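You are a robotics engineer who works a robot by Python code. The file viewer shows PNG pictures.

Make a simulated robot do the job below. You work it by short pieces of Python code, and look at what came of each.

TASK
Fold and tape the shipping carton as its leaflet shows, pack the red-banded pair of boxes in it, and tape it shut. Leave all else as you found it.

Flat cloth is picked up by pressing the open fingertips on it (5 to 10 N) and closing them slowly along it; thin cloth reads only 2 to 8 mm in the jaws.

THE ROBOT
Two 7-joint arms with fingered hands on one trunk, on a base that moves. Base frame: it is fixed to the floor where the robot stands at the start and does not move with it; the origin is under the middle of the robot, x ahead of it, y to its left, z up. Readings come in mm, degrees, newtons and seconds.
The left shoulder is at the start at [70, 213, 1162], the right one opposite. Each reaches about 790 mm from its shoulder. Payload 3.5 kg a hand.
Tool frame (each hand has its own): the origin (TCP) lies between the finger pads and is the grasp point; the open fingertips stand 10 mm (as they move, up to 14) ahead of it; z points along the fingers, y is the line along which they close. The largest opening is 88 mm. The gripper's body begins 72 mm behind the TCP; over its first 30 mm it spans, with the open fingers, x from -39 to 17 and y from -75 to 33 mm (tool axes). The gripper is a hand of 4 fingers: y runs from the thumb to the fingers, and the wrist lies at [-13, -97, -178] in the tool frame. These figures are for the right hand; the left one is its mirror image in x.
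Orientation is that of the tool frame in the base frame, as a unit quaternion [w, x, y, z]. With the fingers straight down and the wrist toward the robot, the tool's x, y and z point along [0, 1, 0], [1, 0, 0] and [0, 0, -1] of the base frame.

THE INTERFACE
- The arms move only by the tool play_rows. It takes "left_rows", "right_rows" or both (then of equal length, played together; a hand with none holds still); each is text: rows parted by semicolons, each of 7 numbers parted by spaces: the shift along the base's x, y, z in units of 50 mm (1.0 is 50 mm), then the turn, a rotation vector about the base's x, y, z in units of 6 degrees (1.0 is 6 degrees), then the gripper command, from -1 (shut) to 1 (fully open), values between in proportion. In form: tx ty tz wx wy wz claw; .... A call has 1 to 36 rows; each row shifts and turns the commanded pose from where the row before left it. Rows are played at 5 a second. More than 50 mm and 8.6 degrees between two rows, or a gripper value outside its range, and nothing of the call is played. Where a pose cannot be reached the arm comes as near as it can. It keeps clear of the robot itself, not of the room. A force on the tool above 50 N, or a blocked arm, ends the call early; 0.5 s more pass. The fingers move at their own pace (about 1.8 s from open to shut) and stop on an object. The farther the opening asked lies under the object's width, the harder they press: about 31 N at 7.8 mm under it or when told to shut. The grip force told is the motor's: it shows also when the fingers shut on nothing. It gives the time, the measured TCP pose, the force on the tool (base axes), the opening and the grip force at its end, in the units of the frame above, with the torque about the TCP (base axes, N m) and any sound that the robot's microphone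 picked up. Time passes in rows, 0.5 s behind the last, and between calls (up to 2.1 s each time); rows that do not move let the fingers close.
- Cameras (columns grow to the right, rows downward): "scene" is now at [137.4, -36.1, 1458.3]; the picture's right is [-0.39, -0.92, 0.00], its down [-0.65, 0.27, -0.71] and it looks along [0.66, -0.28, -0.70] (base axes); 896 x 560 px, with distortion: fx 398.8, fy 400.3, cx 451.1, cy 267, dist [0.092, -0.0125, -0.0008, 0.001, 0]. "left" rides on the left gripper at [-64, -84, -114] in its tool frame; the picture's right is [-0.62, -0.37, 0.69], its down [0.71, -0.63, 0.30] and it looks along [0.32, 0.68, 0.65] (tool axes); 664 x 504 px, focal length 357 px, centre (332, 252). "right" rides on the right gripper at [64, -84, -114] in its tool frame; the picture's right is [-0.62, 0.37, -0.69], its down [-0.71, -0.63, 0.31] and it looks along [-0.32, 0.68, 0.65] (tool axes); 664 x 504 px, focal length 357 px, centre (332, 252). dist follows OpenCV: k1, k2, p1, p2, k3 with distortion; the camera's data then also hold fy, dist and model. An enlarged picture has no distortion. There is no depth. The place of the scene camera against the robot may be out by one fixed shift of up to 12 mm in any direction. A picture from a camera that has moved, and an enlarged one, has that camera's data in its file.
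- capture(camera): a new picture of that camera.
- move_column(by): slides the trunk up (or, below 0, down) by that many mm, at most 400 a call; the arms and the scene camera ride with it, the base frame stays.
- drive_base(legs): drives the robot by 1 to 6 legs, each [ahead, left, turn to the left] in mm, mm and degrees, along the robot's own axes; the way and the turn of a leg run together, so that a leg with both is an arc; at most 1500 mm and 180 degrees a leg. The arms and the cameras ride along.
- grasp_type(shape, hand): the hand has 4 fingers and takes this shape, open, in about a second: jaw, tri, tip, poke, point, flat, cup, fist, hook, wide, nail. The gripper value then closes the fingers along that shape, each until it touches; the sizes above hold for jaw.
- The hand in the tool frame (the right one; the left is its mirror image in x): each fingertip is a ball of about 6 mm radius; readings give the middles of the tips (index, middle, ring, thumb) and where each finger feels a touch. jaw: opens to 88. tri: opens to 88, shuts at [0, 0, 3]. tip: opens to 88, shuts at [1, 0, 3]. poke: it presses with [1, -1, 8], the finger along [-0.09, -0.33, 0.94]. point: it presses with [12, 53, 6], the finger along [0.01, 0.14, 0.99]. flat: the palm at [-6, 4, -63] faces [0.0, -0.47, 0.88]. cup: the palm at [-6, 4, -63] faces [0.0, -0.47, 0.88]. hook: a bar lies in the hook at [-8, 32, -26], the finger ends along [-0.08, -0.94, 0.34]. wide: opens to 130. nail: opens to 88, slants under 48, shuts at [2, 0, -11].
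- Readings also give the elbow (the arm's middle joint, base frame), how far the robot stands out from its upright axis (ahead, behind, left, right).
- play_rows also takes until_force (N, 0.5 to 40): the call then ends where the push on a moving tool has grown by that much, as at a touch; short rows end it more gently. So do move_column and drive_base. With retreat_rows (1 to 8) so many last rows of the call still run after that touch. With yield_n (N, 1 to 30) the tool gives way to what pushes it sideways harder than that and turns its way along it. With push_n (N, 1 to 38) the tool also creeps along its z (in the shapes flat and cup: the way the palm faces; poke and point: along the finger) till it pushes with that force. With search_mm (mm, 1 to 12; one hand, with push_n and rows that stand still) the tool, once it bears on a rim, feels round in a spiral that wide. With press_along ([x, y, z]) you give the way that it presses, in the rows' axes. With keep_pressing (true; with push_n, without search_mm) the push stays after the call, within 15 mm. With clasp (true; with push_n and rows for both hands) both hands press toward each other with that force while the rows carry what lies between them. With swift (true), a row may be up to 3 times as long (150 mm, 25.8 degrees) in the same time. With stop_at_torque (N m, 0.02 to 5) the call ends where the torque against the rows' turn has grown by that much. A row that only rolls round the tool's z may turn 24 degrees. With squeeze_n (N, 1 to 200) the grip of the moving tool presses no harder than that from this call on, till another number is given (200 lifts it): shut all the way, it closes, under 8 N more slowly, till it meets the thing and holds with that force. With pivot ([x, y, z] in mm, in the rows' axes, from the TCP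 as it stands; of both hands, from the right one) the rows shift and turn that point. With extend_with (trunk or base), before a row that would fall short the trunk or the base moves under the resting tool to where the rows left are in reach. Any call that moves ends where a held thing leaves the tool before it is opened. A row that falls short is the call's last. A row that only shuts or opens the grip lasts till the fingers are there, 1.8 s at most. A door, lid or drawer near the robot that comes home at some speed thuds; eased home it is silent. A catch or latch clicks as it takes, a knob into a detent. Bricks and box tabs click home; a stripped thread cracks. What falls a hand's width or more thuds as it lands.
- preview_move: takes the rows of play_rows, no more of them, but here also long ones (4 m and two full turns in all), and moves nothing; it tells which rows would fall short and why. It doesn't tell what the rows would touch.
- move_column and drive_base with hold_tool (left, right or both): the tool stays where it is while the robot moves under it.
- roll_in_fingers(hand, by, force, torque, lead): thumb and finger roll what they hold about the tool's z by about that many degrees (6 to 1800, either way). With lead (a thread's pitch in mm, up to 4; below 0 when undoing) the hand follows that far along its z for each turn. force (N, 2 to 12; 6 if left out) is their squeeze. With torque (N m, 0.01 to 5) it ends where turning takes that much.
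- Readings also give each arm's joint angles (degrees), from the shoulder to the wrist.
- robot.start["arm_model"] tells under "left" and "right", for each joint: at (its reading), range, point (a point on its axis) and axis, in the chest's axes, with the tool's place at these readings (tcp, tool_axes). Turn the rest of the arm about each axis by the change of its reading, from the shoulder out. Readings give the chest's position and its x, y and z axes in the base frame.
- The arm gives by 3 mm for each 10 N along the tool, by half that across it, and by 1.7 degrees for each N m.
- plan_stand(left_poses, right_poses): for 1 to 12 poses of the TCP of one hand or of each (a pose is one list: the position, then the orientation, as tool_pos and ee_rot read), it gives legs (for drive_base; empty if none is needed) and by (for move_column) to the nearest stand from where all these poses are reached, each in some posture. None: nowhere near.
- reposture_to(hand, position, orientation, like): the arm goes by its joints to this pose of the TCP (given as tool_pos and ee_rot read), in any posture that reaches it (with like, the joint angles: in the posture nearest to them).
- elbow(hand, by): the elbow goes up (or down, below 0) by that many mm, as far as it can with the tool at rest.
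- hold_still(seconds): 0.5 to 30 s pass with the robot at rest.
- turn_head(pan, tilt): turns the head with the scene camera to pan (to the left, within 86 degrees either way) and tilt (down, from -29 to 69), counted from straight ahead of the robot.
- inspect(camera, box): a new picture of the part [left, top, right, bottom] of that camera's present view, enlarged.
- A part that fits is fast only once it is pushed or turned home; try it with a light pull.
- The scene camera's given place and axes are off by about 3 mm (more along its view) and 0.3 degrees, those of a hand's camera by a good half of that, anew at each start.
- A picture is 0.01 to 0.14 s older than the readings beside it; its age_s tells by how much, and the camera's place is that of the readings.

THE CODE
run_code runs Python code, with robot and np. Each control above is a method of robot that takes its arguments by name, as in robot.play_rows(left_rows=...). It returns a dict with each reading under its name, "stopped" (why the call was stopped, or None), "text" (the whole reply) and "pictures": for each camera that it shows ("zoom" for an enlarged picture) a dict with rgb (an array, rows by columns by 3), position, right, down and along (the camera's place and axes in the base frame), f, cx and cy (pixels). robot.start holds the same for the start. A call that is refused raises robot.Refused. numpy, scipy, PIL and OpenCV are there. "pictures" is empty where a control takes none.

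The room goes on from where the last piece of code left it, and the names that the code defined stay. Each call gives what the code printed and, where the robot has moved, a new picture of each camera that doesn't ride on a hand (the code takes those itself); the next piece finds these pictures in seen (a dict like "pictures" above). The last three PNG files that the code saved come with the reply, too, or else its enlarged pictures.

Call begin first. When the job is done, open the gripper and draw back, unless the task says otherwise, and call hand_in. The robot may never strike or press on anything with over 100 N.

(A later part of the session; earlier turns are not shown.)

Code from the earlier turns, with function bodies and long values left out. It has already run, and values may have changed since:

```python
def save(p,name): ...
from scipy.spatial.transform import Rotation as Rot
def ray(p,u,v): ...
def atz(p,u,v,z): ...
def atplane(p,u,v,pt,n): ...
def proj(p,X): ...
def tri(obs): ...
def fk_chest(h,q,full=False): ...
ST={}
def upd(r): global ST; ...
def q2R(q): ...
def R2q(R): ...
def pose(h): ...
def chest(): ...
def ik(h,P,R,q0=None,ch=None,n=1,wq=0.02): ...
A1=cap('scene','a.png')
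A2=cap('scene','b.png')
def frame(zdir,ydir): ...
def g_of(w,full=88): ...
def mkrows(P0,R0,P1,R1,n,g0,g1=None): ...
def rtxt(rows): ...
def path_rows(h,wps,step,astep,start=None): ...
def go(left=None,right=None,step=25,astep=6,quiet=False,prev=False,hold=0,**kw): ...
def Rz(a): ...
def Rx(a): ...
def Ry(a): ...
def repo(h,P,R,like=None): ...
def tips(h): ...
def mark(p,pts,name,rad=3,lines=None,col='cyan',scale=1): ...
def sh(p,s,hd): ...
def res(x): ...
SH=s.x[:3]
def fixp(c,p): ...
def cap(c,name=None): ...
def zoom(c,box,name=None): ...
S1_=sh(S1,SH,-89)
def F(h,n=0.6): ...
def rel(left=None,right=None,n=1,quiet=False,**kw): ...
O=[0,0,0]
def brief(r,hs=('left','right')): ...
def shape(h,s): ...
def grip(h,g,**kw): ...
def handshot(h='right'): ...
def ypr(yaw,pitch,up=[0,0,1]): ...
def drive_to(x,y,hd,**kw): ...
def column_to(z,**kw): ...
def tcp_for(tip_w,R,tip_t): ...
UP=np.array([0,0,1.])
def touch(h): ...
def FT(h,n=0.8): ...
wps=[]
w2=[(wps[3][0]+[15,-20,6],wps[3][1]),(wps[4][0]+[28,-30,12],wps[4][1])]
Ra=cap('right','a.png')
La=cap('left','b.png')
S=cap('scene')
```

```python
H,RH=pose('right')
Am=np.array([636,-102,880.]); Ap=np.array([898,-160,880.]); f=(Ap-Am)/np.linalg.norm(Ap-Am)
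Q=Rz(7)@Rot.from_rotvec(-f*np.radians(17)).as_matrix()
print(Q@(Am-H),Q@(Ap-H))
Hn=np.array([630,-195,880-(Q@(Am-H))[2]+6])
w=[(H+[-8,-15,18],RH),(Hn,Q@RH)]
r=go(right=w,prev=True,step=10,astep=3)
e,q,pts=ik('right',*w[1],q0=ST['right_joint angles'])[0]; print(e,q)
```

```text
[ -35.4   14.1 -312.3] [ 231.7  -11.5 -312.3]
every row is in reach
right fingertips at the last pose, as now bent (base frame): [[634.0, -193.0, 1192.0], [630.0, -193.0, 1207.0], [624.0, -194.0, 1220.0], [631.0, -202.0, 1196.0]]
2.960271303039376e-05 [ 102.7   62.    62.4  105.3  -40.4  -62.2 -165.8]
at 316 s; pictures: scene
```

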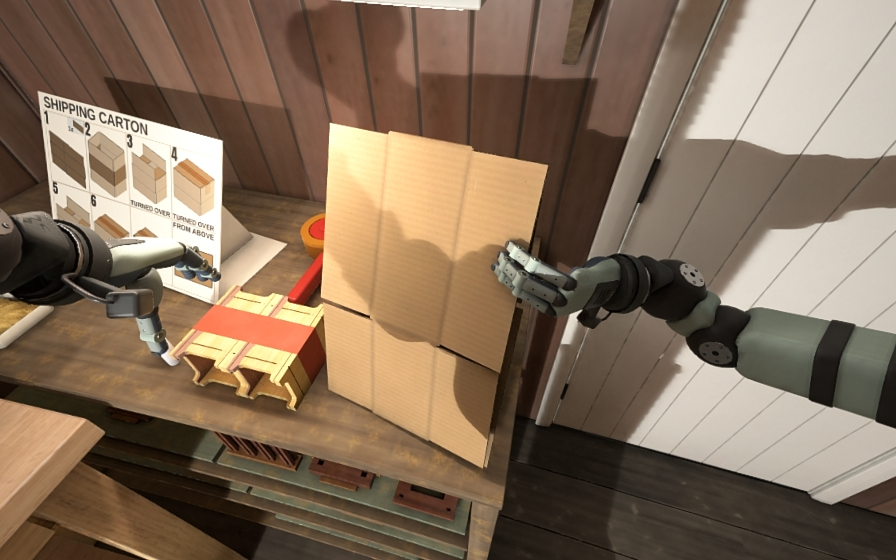

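```python
w=[(H+[-4,-15,18],RH),(Hn+[15,0,0],Q@RH)]
r=go(right=w,step=10,astep=3); print(FT('right'))
r=rel(right=([0,0,-14],O),n=7,until_force=3); print(FT('right'))
La=cap('left','b.png'); S=cap('scene')
```

```text
R P[ 644.6 -194.5 1198.3] z[ 0.98 -0.06  0.2 ] y[ 0.06  1.   -0.  ] F[ 0.5 -1.  -0.3] T[0.02, 0.12, -0.01] w0.4 gf30.2 el[ 229 -121 1214] q[ 103   60   63  106  -38  -60 -167]
  | right_touch: [[6.7, -0.1, 1.0], [-7.7, -1.6, 0.9], [-23.2, -1.8, -0.8], [0.7, -4.5, 1.6]]
(array([-0.4, -0.2, -0.7]), [0.04, 0.08, 0.0])
STOPPED: stopped in row 7 (right hand): the force on the tool changed by as much as was asked; the commanded pose now lies on the row's line, as far along as the tool got
R P[ 644.8 -194.8 1186.5] z[ 0.98 -0.06  0.2 ] y[0.06 1.   0.  ] F[0.3 0.1 1.1] T[0.01, -0.01, -0.02] w0.4 gf31.2 el[ 232 -129 1209] q[ 102   60   62  106  -39  -60 -169]
  | right_touch: [[6.1, 0.2, 1.4], [-7.9, -0.9, 0.8], [-22.7, -2.2, -2.5], [0.9, -4.0, 1.7]]
  | stopped in row 7 (right hand): the force on the tool changed by as much as was asked; the commanded pose now lies on the row's line, as far along as the tool got
(array([ 0.1, -0.2, -0.5]), [0.02, 0.01, -0.03])
at 322 s; pictures: scene, b.png
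```

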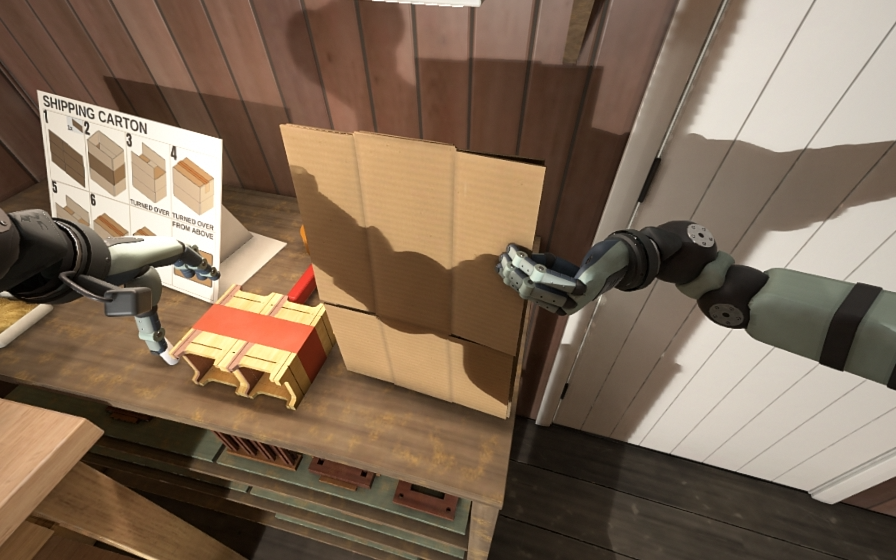

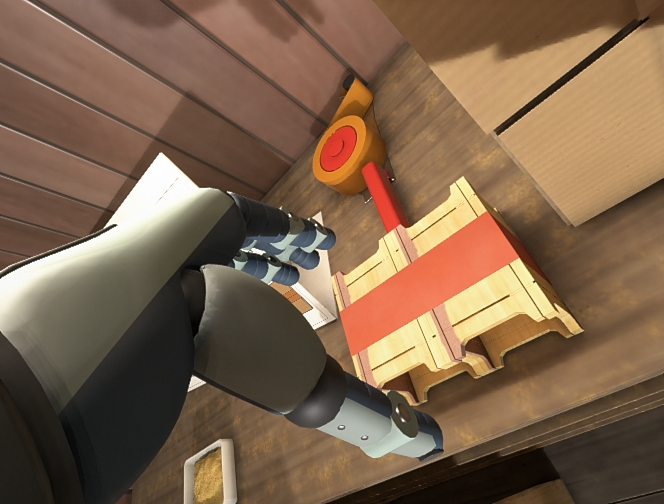

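```python
Am=atz(S,508,418,880); Ap=atz(S,347,369,880); print(Am,Ap,ST['right_tool_pos'])
f=(Ap-Am)/np.linalg.norm(Ap-Am)
for dz,da in [(2,0),(2,2),(2,3),(2,3),(2,3),(2,3)]:
    r=rel(right=([0,0,-dz],f*da),n=2,quiet=True); ft=FT('right',0.5); print(ST['right_tool_pos'],ft,ST['right_fingertips'])
    if ft[0][2]>16: break
Ra=cap('right','a.png'); La=cap('left','b.png')
```

```text
[ 611.7 -177.8  880. ] [ 885. -200.  880.] [644.9, -194.7, 1186.5]
[645.0, -195.3, 1184.7] (array([-1.8,  0.5,  2.7]), [0.04, 0.0, 0.0]) [[5.3, 2.9, 3.7], [-9.3, 2.5, 1.6], [-23.2, 1.2, 0.1], [1.1, -7.1, 1.1]]
[644.4, -196.6, 1182.4] (array([-0.6, -0.1,  1.4]), [-0.02, -0.04, -0.02]) [[5.5, 2.0, 1.3], [-9.3, 2.5, 1.6], [-23.2, 1.2, 0.1], [1.6, -6.9, 1.4]]
[645.1, -196.7, 1179.5] (array([-0.3, -0. ,  0.4]), [-0.08, -0.06, -0.06]) [[5.5, 2.0, 1.3], [-9.3, 2.5, 1.6], [-23.1, 2.3, -0.3], [0.3, -6.9, 0.7]]
[643.8, -196.1, 1179.0] (array([-0.4, -0.5,  3.5]), [-0.07, -0.06, 0.0]) [[5.5, 2.0, 1.3], [-9.3, 2.5, 1.6], [-23.1, 2.3, -0.3], [0.1, -8.4, 2.5]]
[644.0, -194.8, 1178.4] (array([-0.9, -0.4,  6.3]), [-0.1, -0.05, -0.03]) [[5.4, 1.6, 1.5], [-9.3, 2.5, 1.6], [-22.9, 2.9, 0.2], [0.1, -8.4, 2.5]]
[644.1, -196.6, 1176.0] (array([-1.8, -1. ,  8.6]), [-0.06, -0.04, 0.0]) [[5.4, 1.6, 1.5], [-9.3, 2.5, 1.6], [-22.9, 2.9, 0.2], [0.1, -8.4, 2.5]]
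at 330 s; pictures: scene, a.png, b.png
```

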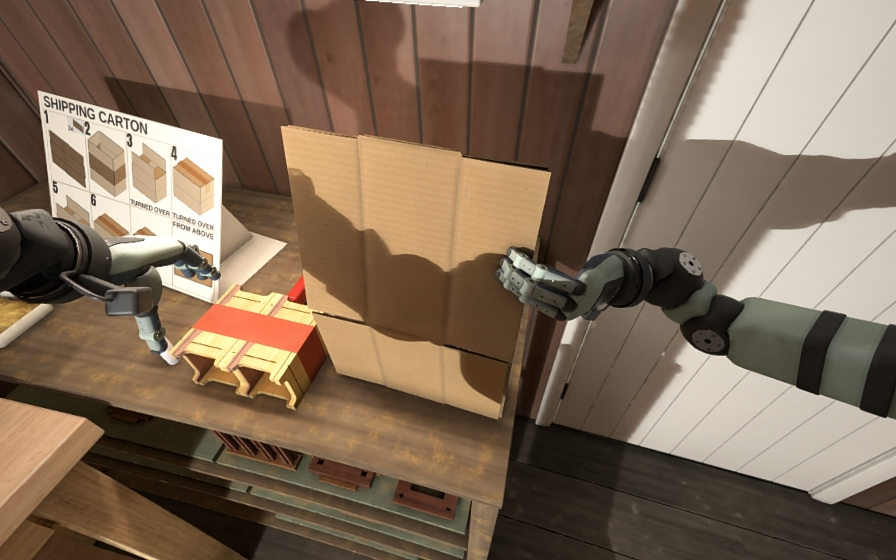

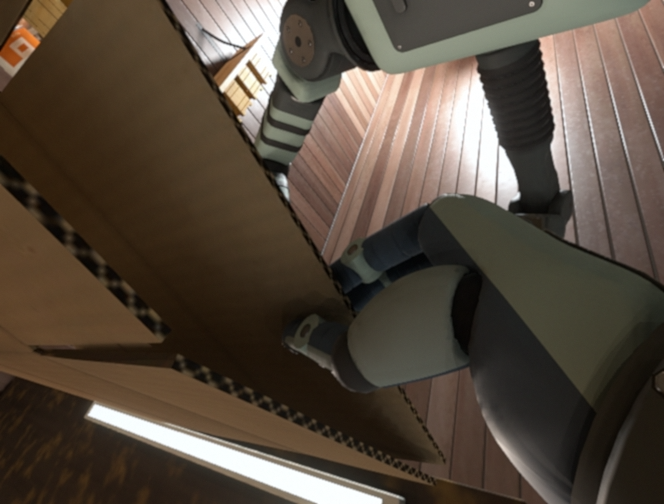

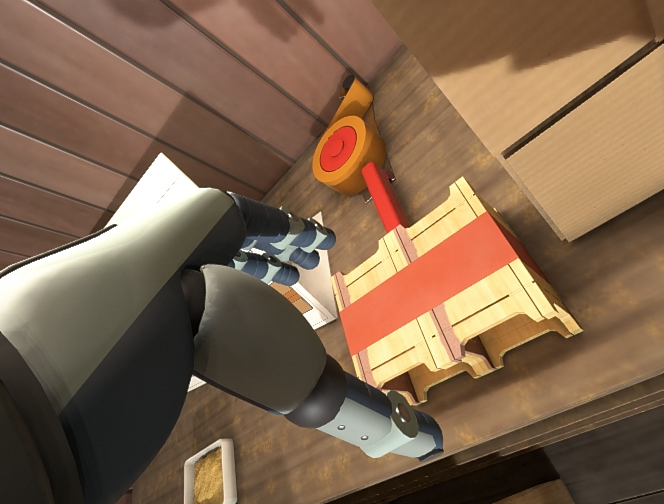

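```python
Lp=127;Wd=174
def DG(th):
    t=np.radians(th); return np.hypot(Lp+Wd*np.cos(t),Wd*np.sin(t)), np.degrees(np.arctan2(Wd*np.sin(t),Lp+Wd*np.cos(t)))
th=24
def to_theta(t1,n=3):
    global th
    d0,g0=DG(th); d1,g1=DG(t1)
    r=rel(right=([0,0,d1-d0],f*(g1-g0)),n=n,quiet=True); th=t1; ft=FT('right',0.5); print(th,ST['right_tool_pos'],ft,ST['right_fingertips']); return ft
for t in [30,37,45,55,65]:
    ft=to_theta(t)
    if ft[0][2]>18: break
Ra=cap('right','a.png'); La=cap('left','b.png')
```

```text
30 [643.4, -194.9, 1172.0] (array([-0.6, -0.7,  5.8]), [-0.07, -0.02, -0.03]) [[5.3, 2.1, 1.9], [-10.9, 2.1, 2.2], [-23.1, 1.9, -0.2], [1.0, -8.5, 1.9]]
37 [644.1, -196.9, 1166.5] (array([-0.6, -0.1,  4.2]), [-0.06, -0.03, -0.02]) [[5.3, 2.1, 1.9], [-9.0, 2.3, 1.6], [-22.8, 1.5, 0.2], [1.0, -8.5, 1.9]]
45 [644.8, -194.3, 1159.1] (array([-0.4, -0.5,  2.8]), [-0.05, 0.0, -0.01]) [[5.3, 2.1, 1.9], [-10.5, 2.2, 2.4], [-22.8, 1.5, 0.2], [1.0, -8.5, 1.9]]
55 [645.8, -194.8, 1148.0] (array([-0.6, -0.1,  2.8]), [-0.02, 0.01, 0.0]) [[5.3, 2.1, 1.9], [-10.0, 2.2, 1.7], [-22.8, 1.5, 0.2], [1.0, -8.5, 1.9]]
65 [646.3, -197.2, 1135.5] (array([-0.6, -0.2,  2. ]), [0.01, -0.02, -0.03]) [[5.3, 2.1, 1.9], [-10.8, 2.7, 0.7], [-22.8, 1.5, 0.2], [1.0, -8.5, 1.9]]
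at 338 s; pictures: scene, a.png, b.png
```

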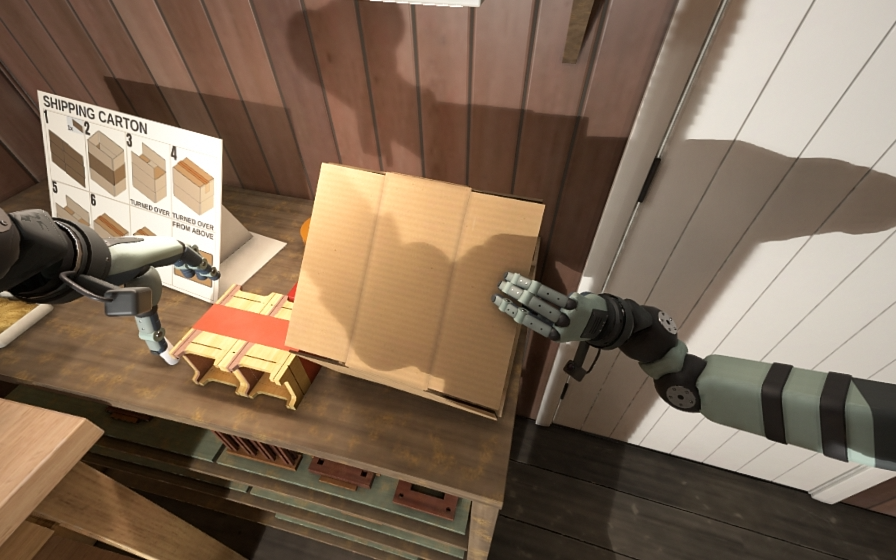

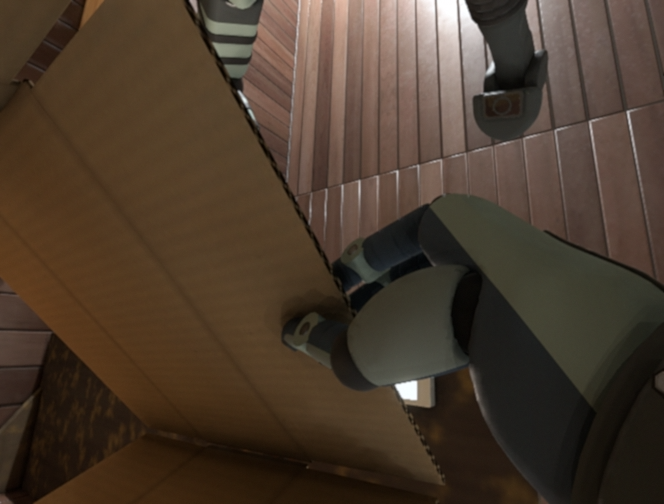

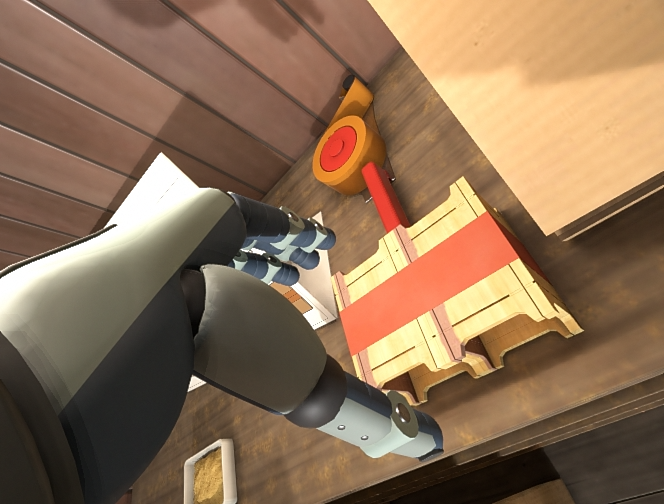

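```python
for t in [78,90,100,110]:
    ft=to_theta(t,4)
    if ft[0][2]>15: break
Ra=cap('right','a.png'); La=cap('left','b.png')
```

```text
78 [643.9, -195.8, 1117.2] (array([-0.1, -0.7,  1.7]), [-0.01, 0.0, -0.05]) [[5.3, 2.1, 1.9], [-10.8, 2.7, 0.7], [-22.8, 1.5, 0.2], [1.0, -8.5, 1.9]]
90 [645.2, -194.7, 1095.8] (array([-0.3, -0.4,  1.4]), [0.02, -0.03, -0.05]) [[5.3, 2.1, 1.9], [-11.8, 1.1, 1.1], [-23.8, 0.4, 0.7], [-0.1, -7.5, 2.0]]
100 [646.7, -196.2, 1076.4] (array([ 0.1, -0.5,  1.6]), [0.03, -0.05, -0.03]) [[5.3, 2.1, 1.9], [-11.8, 1.1, 1.1], [-23.8, 0.4, 0.7], [1.0, -8.2, 2.0]]
110 [645.2, -195.1, 1055.9] (array([ 0.6, -0.1,  1.3]), [0.06, 0.0, 0.03]) [[5.3, 2.1, 1.9], [-8.7, 1.5, 2.2], [-24.0, 1.6, 1.3], [0.4, -7.4, 1.5]]
at 344 s; pictures: scene, a.png, b.png
```

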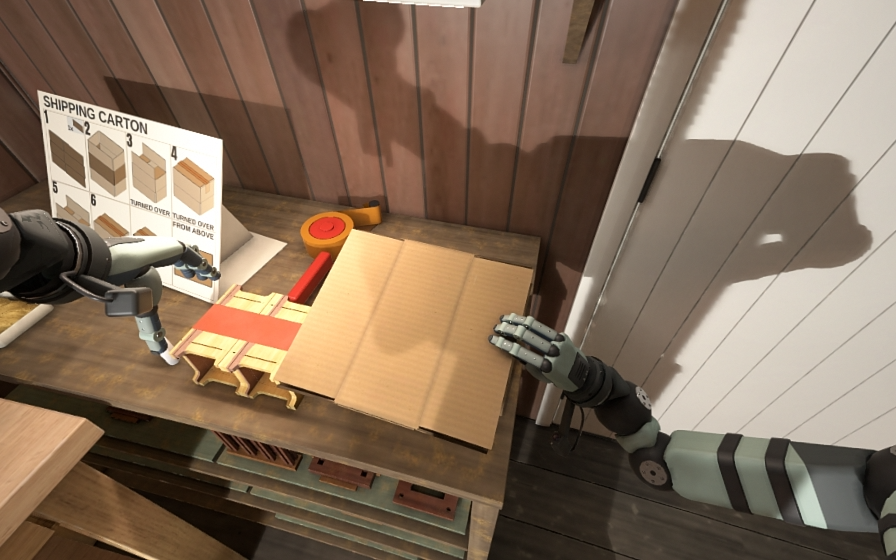

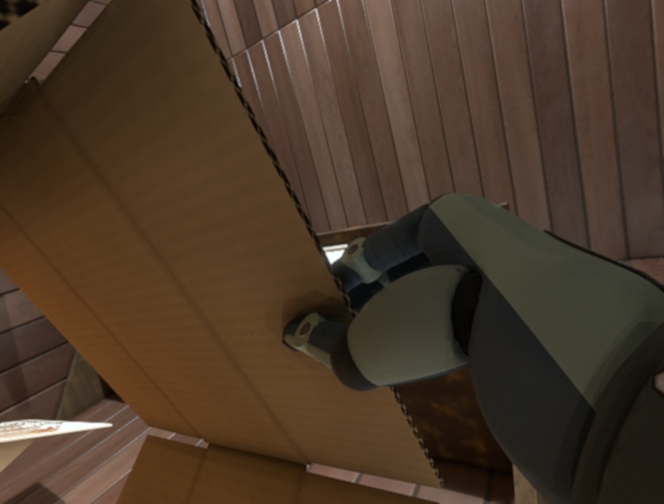

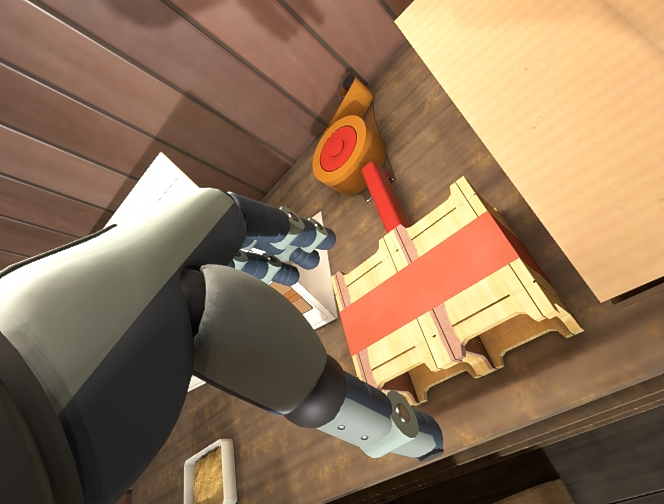

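```python
print(FT('right',2))
for t in [104,98,92,86,80]:
    d0,g0=DG(th); d1,g1=DG(t); r=rel(right=([0,0,d1-d0],f*(g1-g0)),n=3,quiet=True); th=t; print(t,ST['right_tool_pos'],FT('right',2))
Ra=cap('right','a.png'); La=cap('left','b.png')
```

```text
(array([ 0. , -0.5,  0.8]), [0.05, -0.01, 0.01])
104 [644.1, -195.2, 1067.0] (array([ 0.1, -0.4,  0.5]), [0.0, 0.0, -0.01])
98 [646.2, -194.4, 1078.8] (array([-0.3,  0. ,  0. ]), [0.02, -0.03, -0.05])
92 [646.7, -194.9, 1089.9] (array([-0. , -0. , -0.3]), [0.03, 0.01, 0.0])
86 [644.6, -195.8, 1101.1] (array([ 0.1, -0.1, -0.2]), [0.0, -0.02, -0.04])
80 [645.3, -193.9, 1111.2] (array([ 0.1, -0. , -0.7]), [0.05, 0.03, 0.02])
at 361 s; pictures: scene, a.png, b.png
```

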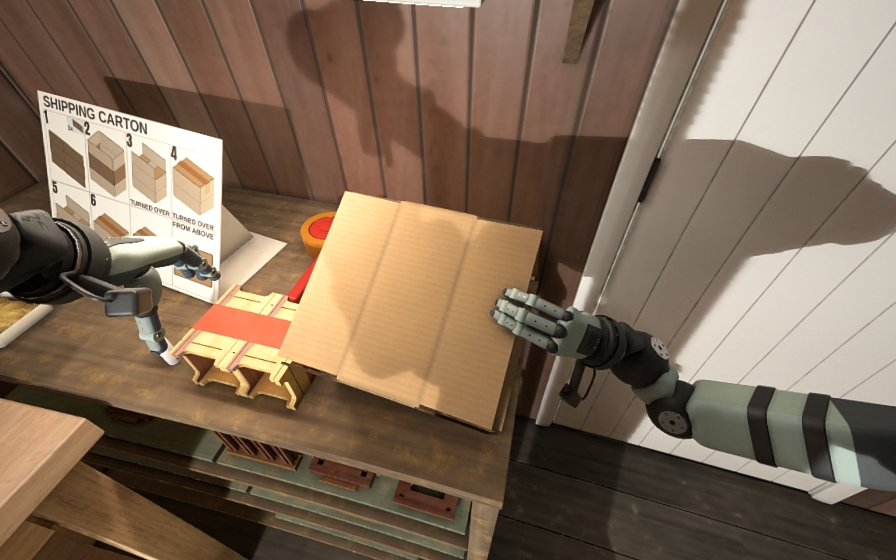

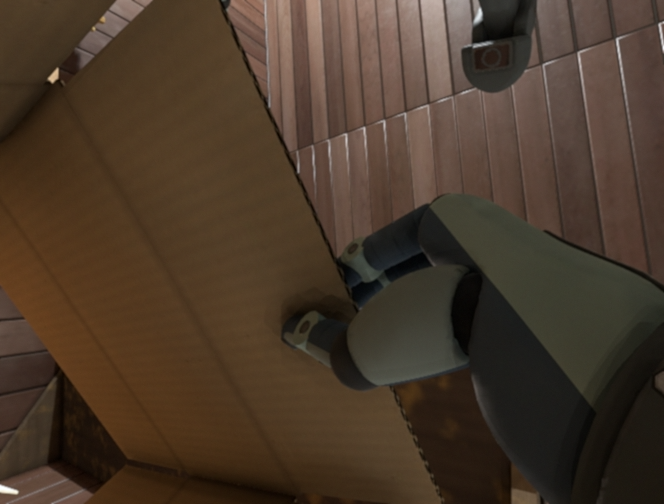

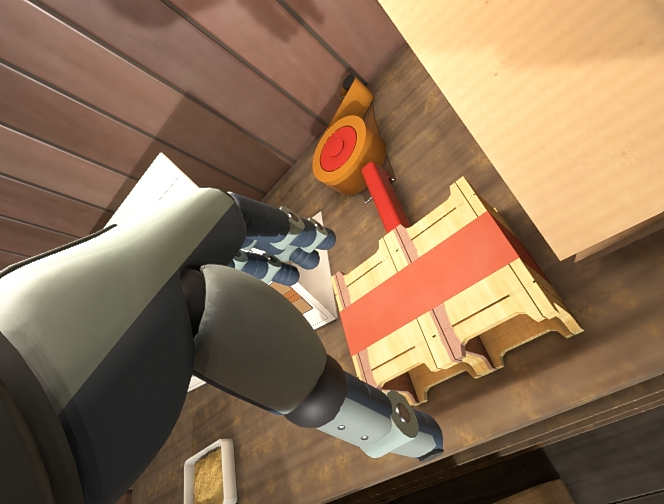

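```python
S=cap('scene')
B,e=tri([(S,279,357),(La,559,262)]); print('B+',B,e)
def onsphere(p,u,v,c,rad):
    o,d=ray(p,u,v); b=d@(o-c); disc=b*b-((o-c)@(o-c)-rad*rad)
    s=np.sqrt(max(disc,0)); return o+d*(-b-s),o+d*(-b+s)
print(onsphere(S,345,192,B,234))
Bm=onsphere(S,491,429,B,278); print('B-',Bm)
print('Am',atz(S,500,416,880))
C=atplane(S,345,192,B,f); print('C',C,np.linalg.norm(C-B))
A=np.array([898,-202,880.]); a=B-A; c=C-B; a-=f*(a@f); c-=f*(c@f)
print(np.linalg.norm(a),np.degrees(np.arccos(a@c/np.linalg.norm(a)/np.linalg.norm(c))))
```

```text
B+ [ 907.9 -116.8 1039.2] [0.5, 0.5]
(array([ 823. , -211.8, 1235.4]), array([ 887.2, -320.6, 1152.3]))
B- (array([ 634.4,  -74.4, 1065.1]), array([ 634.4, -107. ,  990.7]))
Am [ 623.9 -178.2  880. ]
C [ 890.9 -326.8 1147.5] 236.93985807940493
180.79972389510502 91.09101971437246
at 361 s; pictures: none, as the robot has not moved
```

```python
for t in [100,114]: to_theta(t,5)
for t in [100,84]: to_theta(t,4)
H,RH=pose('right'); print(H,RH)
# roll about the fold A until the long panel is level
A0=np.array([645,-180,880.]); gam=63+3
w=[]
for a in [22,44,gam]:
    Q=Rot.from_rotvec(f*np.radians(a)).as_matrix()
    w.append((A0+Q@(H-A0),Q@RH))
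print([x[0] for x in w])
```

```text
100 [646.2, -194.4, 1077.4] (array([-0.2, -0.3,  0.4]), [0.05, -0.01, -0.01]) [[4.5, 3.7, 2.8], [-8.4, 2.0, 1.4], [-22.3, -1.4, -0.6], [1.3, -6.2, 0.8]]
114 [643.8, -196.6, 1047.6] (array([ 0.2, -0.5,  1. ]), [0.12, -0.03, -0.04]) [[4.5, 3.7, 2.8], [-10.4, 1.7, 1.9], [-23.5, -0.6, -0.6], [1.3, -6.2, 0.8]]
100 [646.3, -194.1, 1075.3] (array([-0.3,  0.1, -0.5]), [0.07, -0.01, -0.05]) [[4.5, 3.7, 2.8], [-10.4, 1.7, 1.9], [-23.4, -1.5, -0.3], [1.3, -6.2, 0.8]]
84 [644.4, -194.8, 1104.8] (array([ 0.6, -0.5, -1. ]), [0.05, 0.01, -0.04]) [[4.5, 3.7, 2.8], [-10.4, 1.7, 1.9], [-22.8, -2.4, 0.1], [1.3, -6.2, 0.8]]
[ 644.4 -194.8 1104.8] [[ 0.3  0.   1. ]
 [ 0.7  0.6 -0.2]
 [-0.6  0.8  0.1]]
[array([ 637.7, -277.7, 1082.9]), array([ 632.1, -346.3, 1031.4]), array([ 628.5, -390.7,  957.9])]
at 369 s; pictures: scene
```

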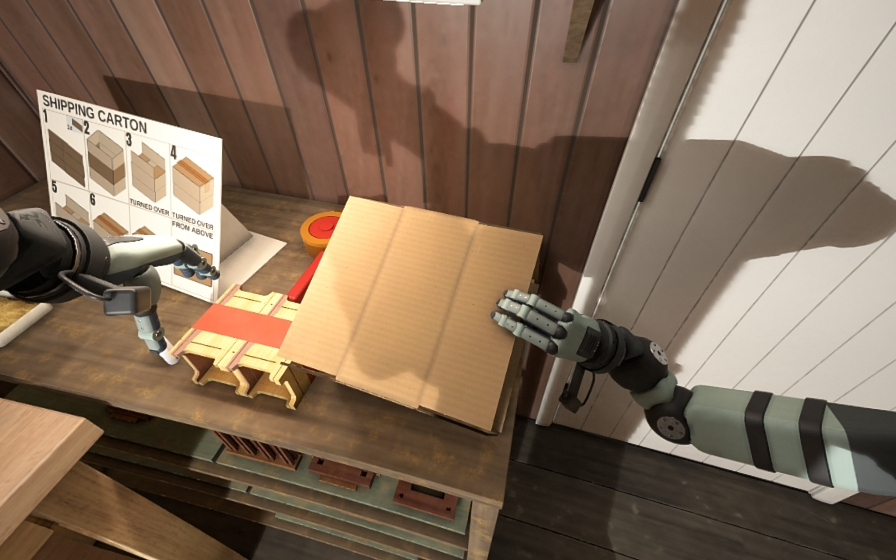

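```python
w=[]
for a in [11,22,32]:
    Q=Rot.from_rotvec(f*np.radians(a)).as_matrix()
    w.append((A0+Q@(H-A0)+[0,a*1.5,0],Q@RH))
print([x[0] for x in w])
r=go(right=w,step=12,astep=3); print(FT('right',1.5))
Ra=cap('right','a.png'); La=cap('left','b.png')
```

```text
[array([ 641. , -220.8, 1097.8]), array([ 637.7, -244.7, 1082.9]), array([ 634.9, -263.3, 1062.8])]
R P[ 635.1 -264.2 1063.8] z[ 0.96 -0.27  0.05] y[-0.01  0.14  0.99] F[-0.1  0.4 -0.2] T[-0.02, 0.0, -0.01] w0.0 gf30.4 el[ 258 -112 1059] q[  54   50   81   93  -70  -35 -105]
  | right_touch: [[5.0, -0.1, 2.1], [-8.7, -1.9, 2.4], [-21.6, -3.0, -0.2], [-0.6, -4.1, 2.7]]
(array([-0.2,  0.2, -0.2]), [-0.04, 0.02, 0.01])
at 373 s; pictures: scene, a.png, b.png
```

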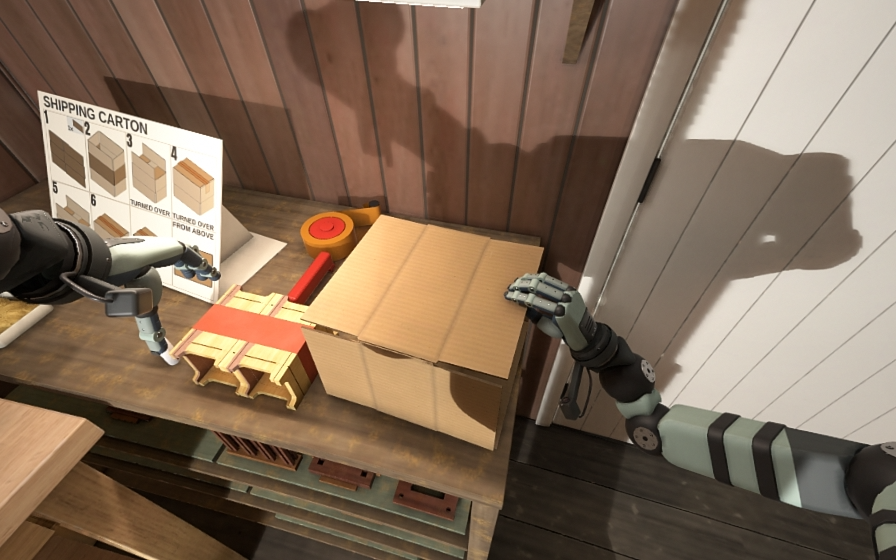

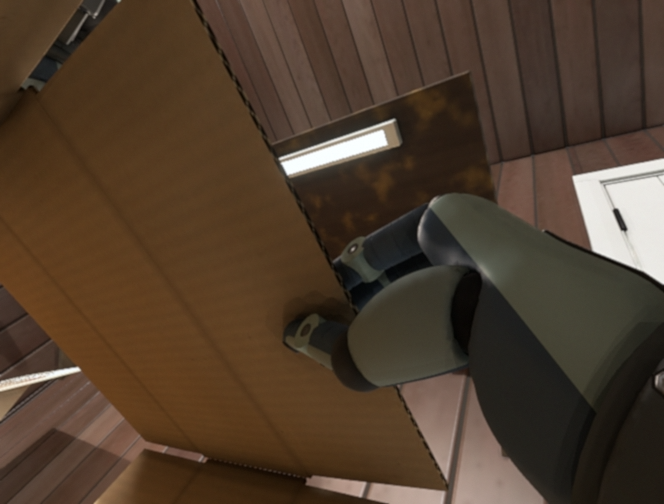

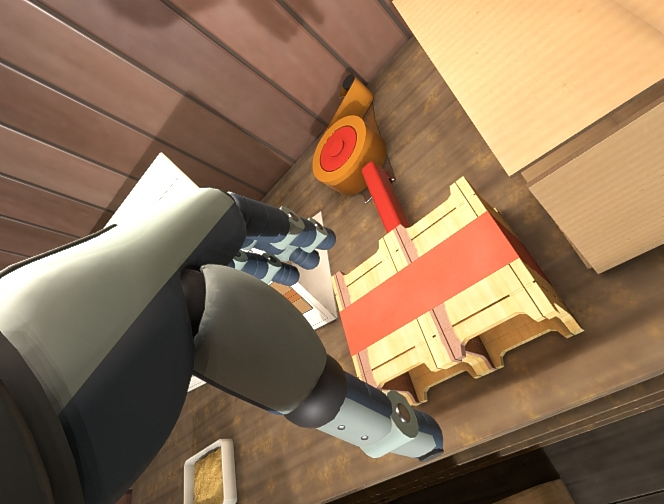

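```python
H,RH=pose('right'); gx=np.cross([0,0,1],f)
rel0=np.array([-255.,0,H[2]-880]) # in (f,gx,z)
Bf=np.stack([f,gx,UP],1)
piv0=H-Bf@rel0
w=[]; q=ST['right_joint angles']
for b,xp in [(10,-12),(20,-45),(32,-95),(45,-145),(60,-190),(75,-215),(90,-225)]:
    Q=Rot.from_rotvec(gx*np.radians(b)).as_matrix()
    P=piv0+np.array([xp,0,0])+Q@(Bf@rel0)+[0,b*0.35,2]
    w.append((P,Q@RH)); e,q,pts=ik('right',P,Q@RH,q0=q)[0]; print(b,P,round(e),np.round(q),np.round(pts[3]),np.round(pts[5]))
r=go(right=w,prev=True,step=20,astep=5)
```

```text
10 [ 659.  -263.5 1107.3] 0 [  67.   57.   78.  106.  -51.  -25. -111.] [ 238. -117. 1113.] [ 471. -239. 1036.]
20 [ 668.3 -263.4 1141.9] 0 [  79.   63.   79.  114.  -34.  -17. -110.] [ 219. -113. 1154.] [ 470. -239. 1105.]
32 [ 676.  -263.9 1173. ] 0 [  93.   65.   81.  117.  -14.  -12. -103.] [ 212. -109. 1193.] [ 475. -239. 1178.]
45 [ 694.3 -264.9 1192.3] 0 [106.  60.  82. 114.   6. -11. -95.] [ 230. -120. 1233.] [ 499. -240. 1243.]
60 [ 731.  -266.3 1194.7] 0 [116.  47.  81. 106.  23. -13. -88.] [ 284. -139. 1285.] [ 556. -243. 1294.]
75 [ 785.6 -267.5 1175.9] 0 [122.  28.  77.  91.  34. -18. -85.] [ 374. -147. 1328.] [ 642. -247. 1318.]
90 [ 847.7 -268.1 1137. ] 0 [122.   4.  71.  66.  43. -28. -87.] [ 494. -130. 1337.] [ 745. -251. 1311.]
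every row is in reach
right fingertips at the last pose, as now bent (base frame): [[850.0, -264.0, 1133.0], [850.0, -277.0, 1135.0], [849.0, -292.0, 1141.0], [840.0, -269.0, 1134.0]]
at 373 s; pictures: scene
```

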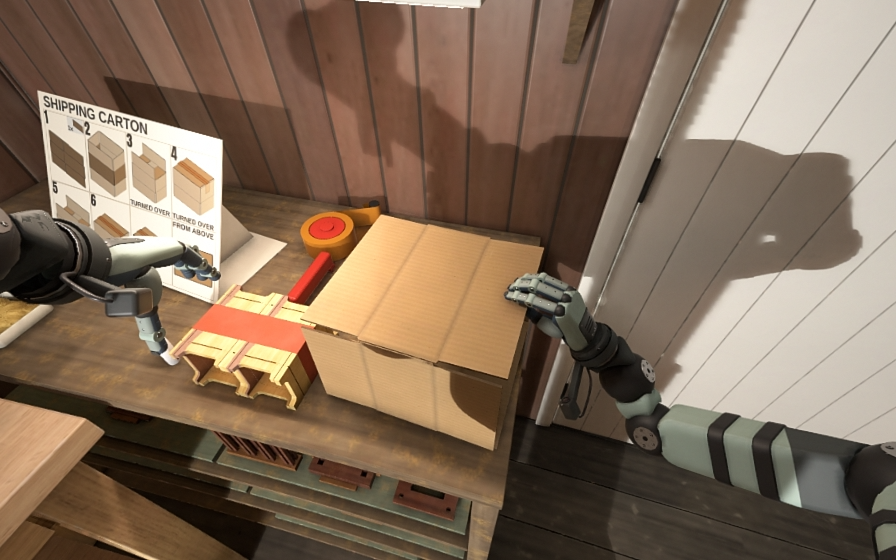

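```python
r=go(right=w[:4],step=15,astep=4); print(FT('right',1))
La=cap('left','b.png')
```

```text
R P[ 694.4 -264.1 1191.9] z[ 0.71 -0.25 -0.66] y[0.69 0.08 0.71] F[ 1.1  0.4 -0.8] T[0.0, -0.01, -0.02] w0.0 gf31.0 el[ 229 -120 1236] q[107  60  81 115   6 -10 -94]
  | right_touch: [[6.1, -0.4, 1.4], [-8.2, -2.4, 1.7], [-21.9, -3.0, -3.1], [0.9, -3.5, 1.7]]
(array([ 0.1,  0. , -1. ]), [0.0, 0.0, -0.03])
at 378 s; pictures: scene, b.png
```

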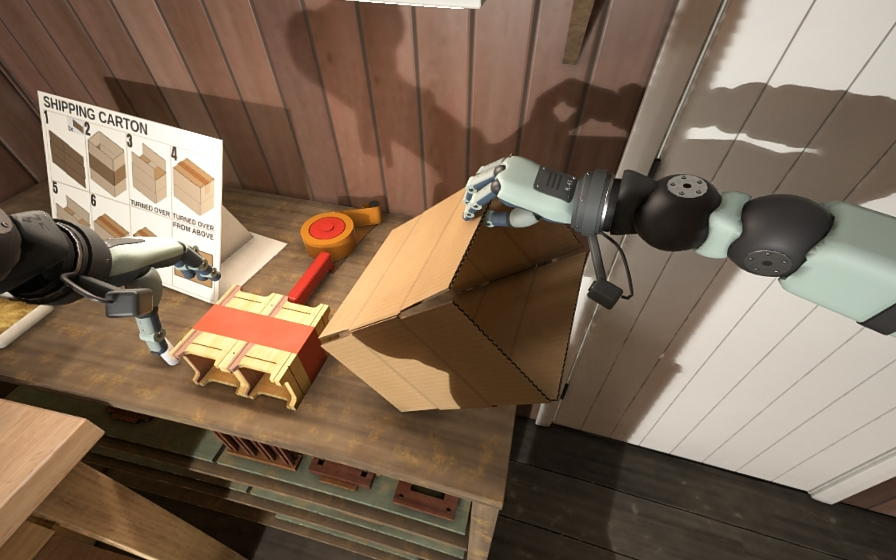

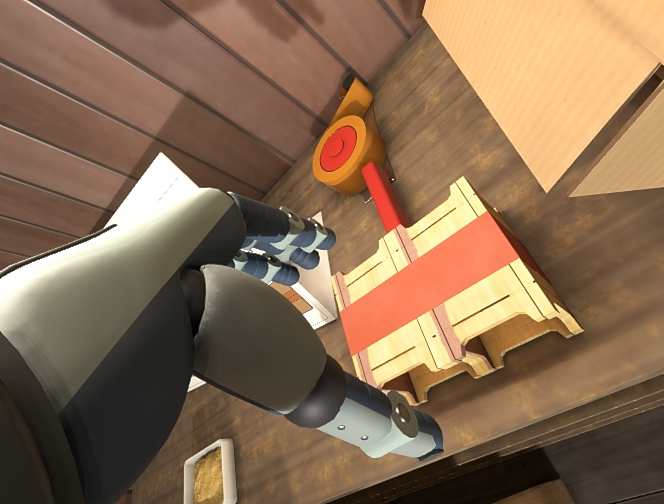

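```python
r=go(right=w[4:],step=15,astep=4); print(FT('right',1))
La=cap('left','b.png'); Ra=cap('right','a.png')
```

```text
R P[ 851.4 -266.3 1137.9] z[ 0.04 -0.2  -0.98] y[1.   0.06 0.02] F[ 0.2  0.2 -1.3] T[0.03, -0.03, -0.01] w1.3 gf31.3 el[ 494 -128 1340] q[123   4  70  68  42 -29 -85]
  | right_touch: [[5.4, 2.4, 2.6], [-8.4, -1.4, 0.8], [-21.0, -4.8, -1.3], [2.2, -3.2, 1.3]]
  | the right forearm leant on something, up to 22 N
(array([-0.1, -0.2, -0.7]), [-0.02, -0.03, 0.0])
at 382 s; pictures: scene, b.png, a.png
```

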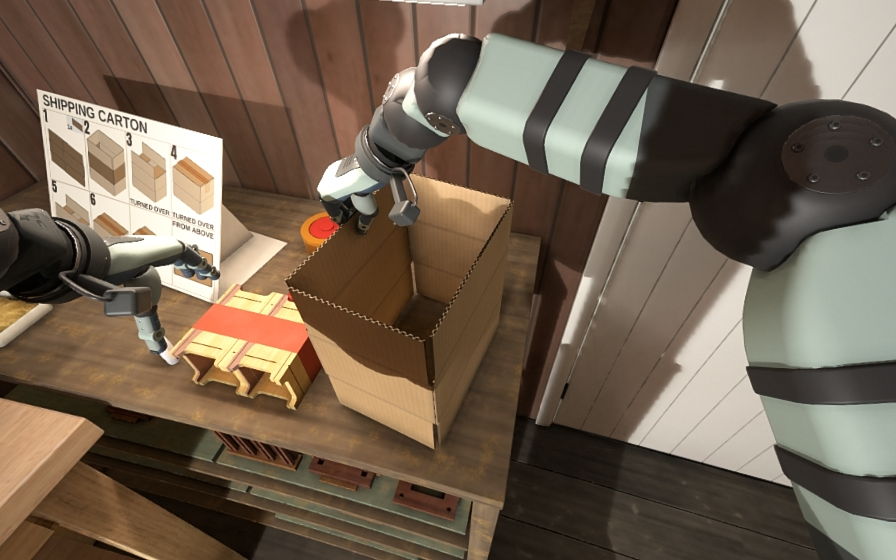

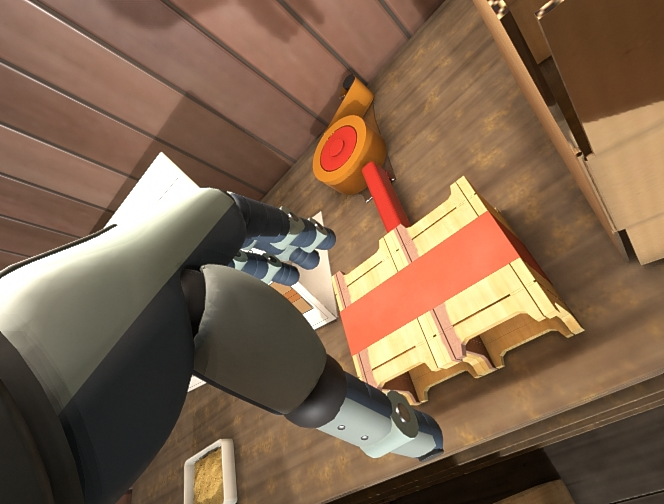

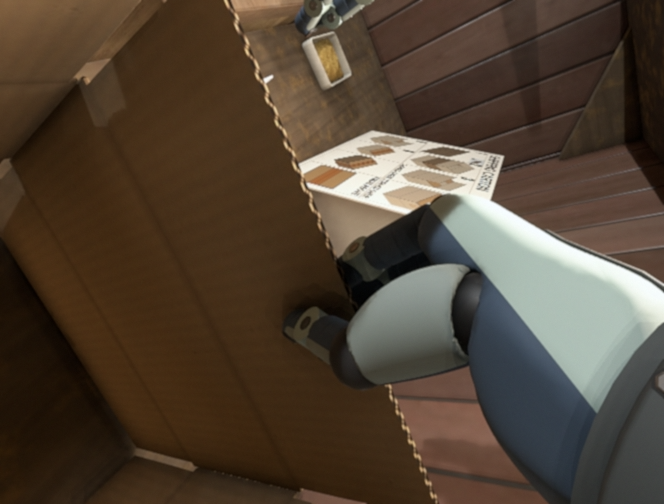

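```python
r=upd(robot.hold_still(seconds=0.5)); brief(r)
upd(robot.turn_head(pan=-5,tilt=10)); Sa=cap('scene','a.png')
c,C=chest(); P,T,pts=fk_chest('right',ST['right_joint angles'],True); print(np.array([C@p+c for p in pts]))
```

```text
L P[ 982.9 -107.7 1128.3] z[-0.    0.01 -1.  ] y[ 0.18 -0.98 -0.01] F[-0.4 -0.3  0.1] T[0.0, -0.01, 0.01] w82.1 gf0.1 el[1066  236 1340] q[158  58  48 123  65  -8 -36]
R P[ 850.  -268.2 1137.2] z[ 0.04 -0.2  -0.98] y[1.   0.06 0.02] F[ 0.   0.1 -1.1] T[0.0, -0.05, -0.02] w0.6 gf31.1 el[ 489 -130 1336] q[123   4  70  67  41 -29 -85]
  | left_mean force: [-0.17, 0.23, -0.37]
  | right_mean force: [0.28, -0.36, -1.08]
  | right_touch: [[4.5, 2.4, 3.2], [-8.8, -2.5, 0.3], [-21.1, -5.0, -2.2], [0.6, -1.8, 1.4]]
[[ 473.9  133.4 1187.7]
 [ 409.7  112.6 1187.8]
 [ 426.9   40.  1235.5]
 [ 494.9 -127.5 1339.6]
 [ 703.5 -206.9 1351.9]
 [ 747.8 -247.9 1312.2]
 [ 782.4 -254.6 1270. ]]
at 384 s; pictures: scene, a.png
```

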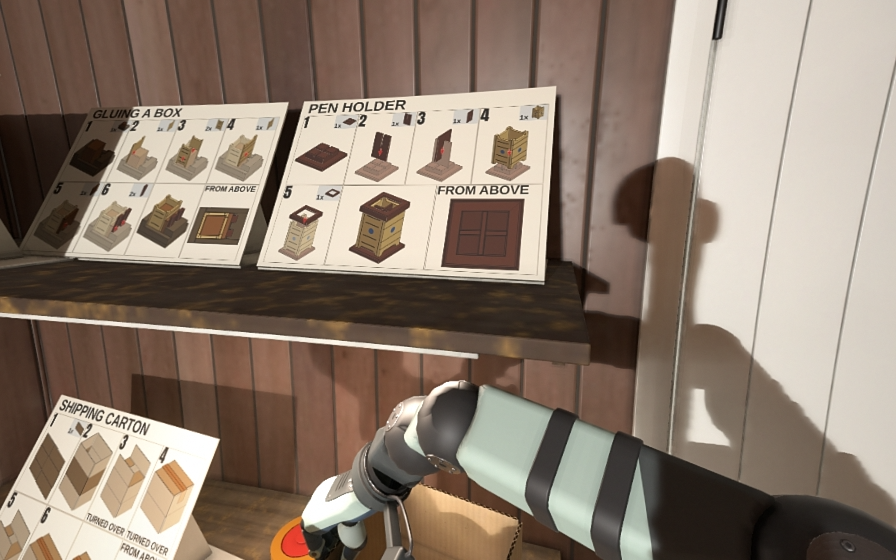

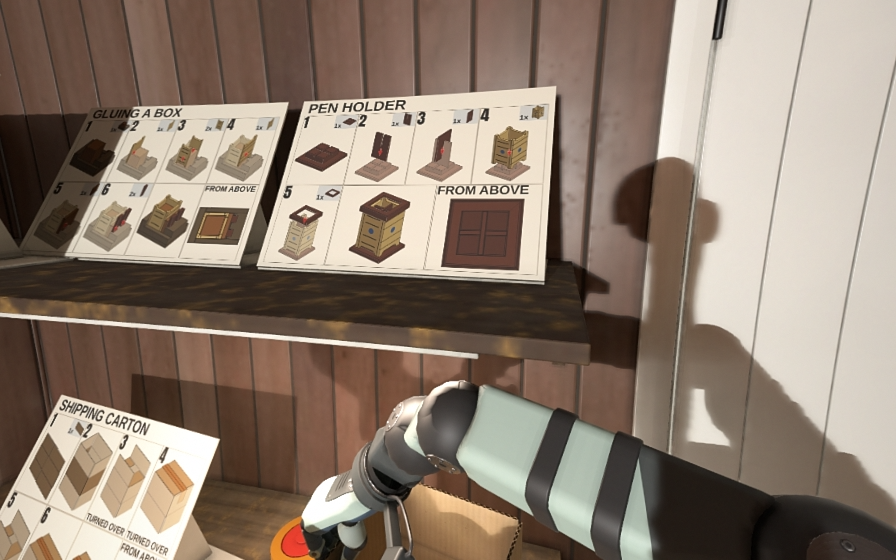

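```python
A1_=sh(A1,SH,0); A2_=sh(A2,SH,0)
print('shelf bottom corner',tri([(Sa,590,363),(A1_,470,280),(A2_,472,362)]))
print('shelf top corner',tri([(Sa,590,344),(A1_,470,266),(A2_,472,347),(S1_,655,46)]))
print('light end',tri([(Sa,477,357),(A1_,461,275),(S1_,563,76)]))
S_=S
OBS={'shelf':([592,-630,1402],[1750,-222,1432]),'light':([690,-285,1392],[1400,-245,1410]),'wall':([-2000,-900,0],[3000,-618,2500]),
'brk1':([580,-630,1330],[615,-470,1410]),'brk2':([580,-630,1245],[615,-540,1410]),'brk3':([580,-630,1375],[615,-360,1410]),
'bench':([597,-620,0],[1750,-66,879.5]),'leaflet':([1135,-520,880],[1560,-270,1160]),'wb':([1215,-60,0],[1900,1400,868]),'glue':([1150,-175,880],[1190,-135,975])}
def boxd(p,lo,hi):
    d=np.maximum(np.maximum(np.array(lo)-p,p-np.array(hi)),0); return np.linalg.norm(d,axis=-1)
def arm_spheres(h,q,ch=None):
    c,C=ch if ch is not None else chest(); P,T,pts=fk_chest(h,q,True); pts=[C@p+c for p in pts]; P=C@P+c; T=C@T; s=1 if h=='right' else -1
    out=[]
    for nm,a,b,rad,n in [('upper',pts[1],pts[3],58,6),('fore',pts[3],pts[4],55,6),('wr',pts[4],pts[5],45,3),('wr2',pts[5],pts[6],40,3),('palm',pts[6],P+T@np.array([-8*s,0,-85]),33,3)]:
        out+=[(nm,x,rad) for x in np.linspace(a,b,n)]
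    out.append(('cam',P+T@np.array([66*s,-88,-120]),27))
    return out
def clear(h,q,ch=None,extra={}):
    best=(1e9,'','')
    for nm,x,rad in arm_spheres(h,q,ch):
        for k,(lo,hi) in {**OBS,**extra}.items():
            d=float(boxd(x,lo,hi))-rad
            if d<best[0]: best=(round(d),nm,k)
    return best
def armarm(ql,qr,ch=None):
    best=(1e9,'','')
    for n1,x1,r1 in arm_spheres('left',ql,ch):
        for n2,x2,r2 in arm_spheres('right',qr,ch):
            d=np.linalg.norm(x1-x2)-r1-r2
            if d<best[0]: best=(round(d),n1,n2)
    return best
def check(h,wps,q=None,ch=None,extra={},sub=2,show=True):
    q=ST[h+'_joint angles'] if q is None else q; P0,R0=pose(h) if ch is None else wps[0][:2]; qs=[]
    for w in wps:
        P1,R1=np.array(w[0],float),w[1]; worst=(1e9,); em=0
        for k in range(1,sub+1):
            P=P0+(P1-P0)*k/sub; R=Rot.from_rotvec(Rot.from_matrix(R1@R0.T).as_rotvec()*k/sub).as_matrix()@R0
            e,q,pts=ik(h,P,R,q0=q,ch=ch)[0]; cl=clear(h,q,ch,extra); worst=min(worst,cl); em=max(em,e)
        qs.append(q)
        if show: print(h[0],np.round(P1),'err',round(em),'q',np.round(q).astype(int),'el',np.round(pts[3]).astype(int),worst)
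        P0,R0=P1,R1
    return qs
print(clear('right',ST['right_joint angles']))
upd(robot.turn_head(pan=5,tilt=48))
```

```text
shelf bottom corner (array([ 602.1, -218.1, 1410.6]), [1.2, 1.9, 1.6])
shelf top corner (array([ 603.1, -218.1, 1428.6]), [1.5, 2.0, 1.9, 1.6])
light end (array([ 685.4, -234.1, 1400.4]), [7.2, 2.7, 6.2])
(-3, 'fore', 'shelf')
at 385 s; pictures: scene
```

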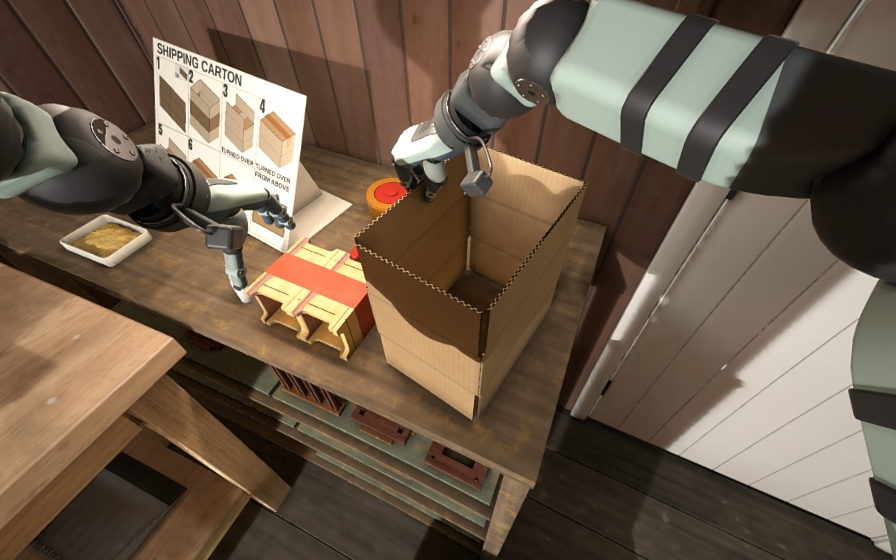

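```python
OBS['shelf']=([595,-630,1406],[1750,-214,1432]); OBS['light']=([680,-270,1395],[1400,-226,1410])
S=cap('scene')
for nm,u,v,z in [('tFL',357,243,1160),('tFR',484,311,1160),('tRR',585,183,1160),('bFL',387,360,880),('bFR',477,418,880),('bRR',549,307,880)]: print(nm,atz(S,u,v,z))
r=upd(robot.elbow(hand='right',by=-70)); brief(r,('right',)); print(clear('right',ST['right_joint angles']))
```

```text
tFL [ 868.9 -136.  1160. ]
tFR [ 708.  -104.3 1160. ]
tRR [ 657.4 -342.6 1160. ]
bFL [ 873.7 -145.4  880. ]
bFR [ 704.7 -114.6  880. ]
bRR [ 654.  -354.6  880. ]
STOPPED: stopped (right hand): the arm was blocked (forearm on something outside); the commanded pose is now the measured one
R P[ 849.8 -256.9 1133.3] z[ 0.03 -0.19 -0.98] y[1.   0.08 0.02] F[-0.3 -0.9  2. ] T[0.0, -0.08, 0.02] w0.7 gf31.2 el[ 502 -140 1310] q[114   3  87  62  58 -21 -98]
  | right_touch: [[6.0, 1.7, 2.8], [-6.5, -0.9, 1.9], [-20.6, -4.2, -1.6], [0.7, -3.1, 0.8]]
  | right hand out of reach, approached as far as the arm can: row 1
  | the right forearm leant on something, up to 54 N
  | hardest press of base, trunk or arm so far: 52 N
  | stops so far: 1
  | stopped (right hand): the arm was blocked (forearm on something outside); the commanded pose is now the measured one
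(-15, 'fore', 'light')
at 387 s; hardest press of base, trunk or arm so far: 52 N; pictures: scene
```

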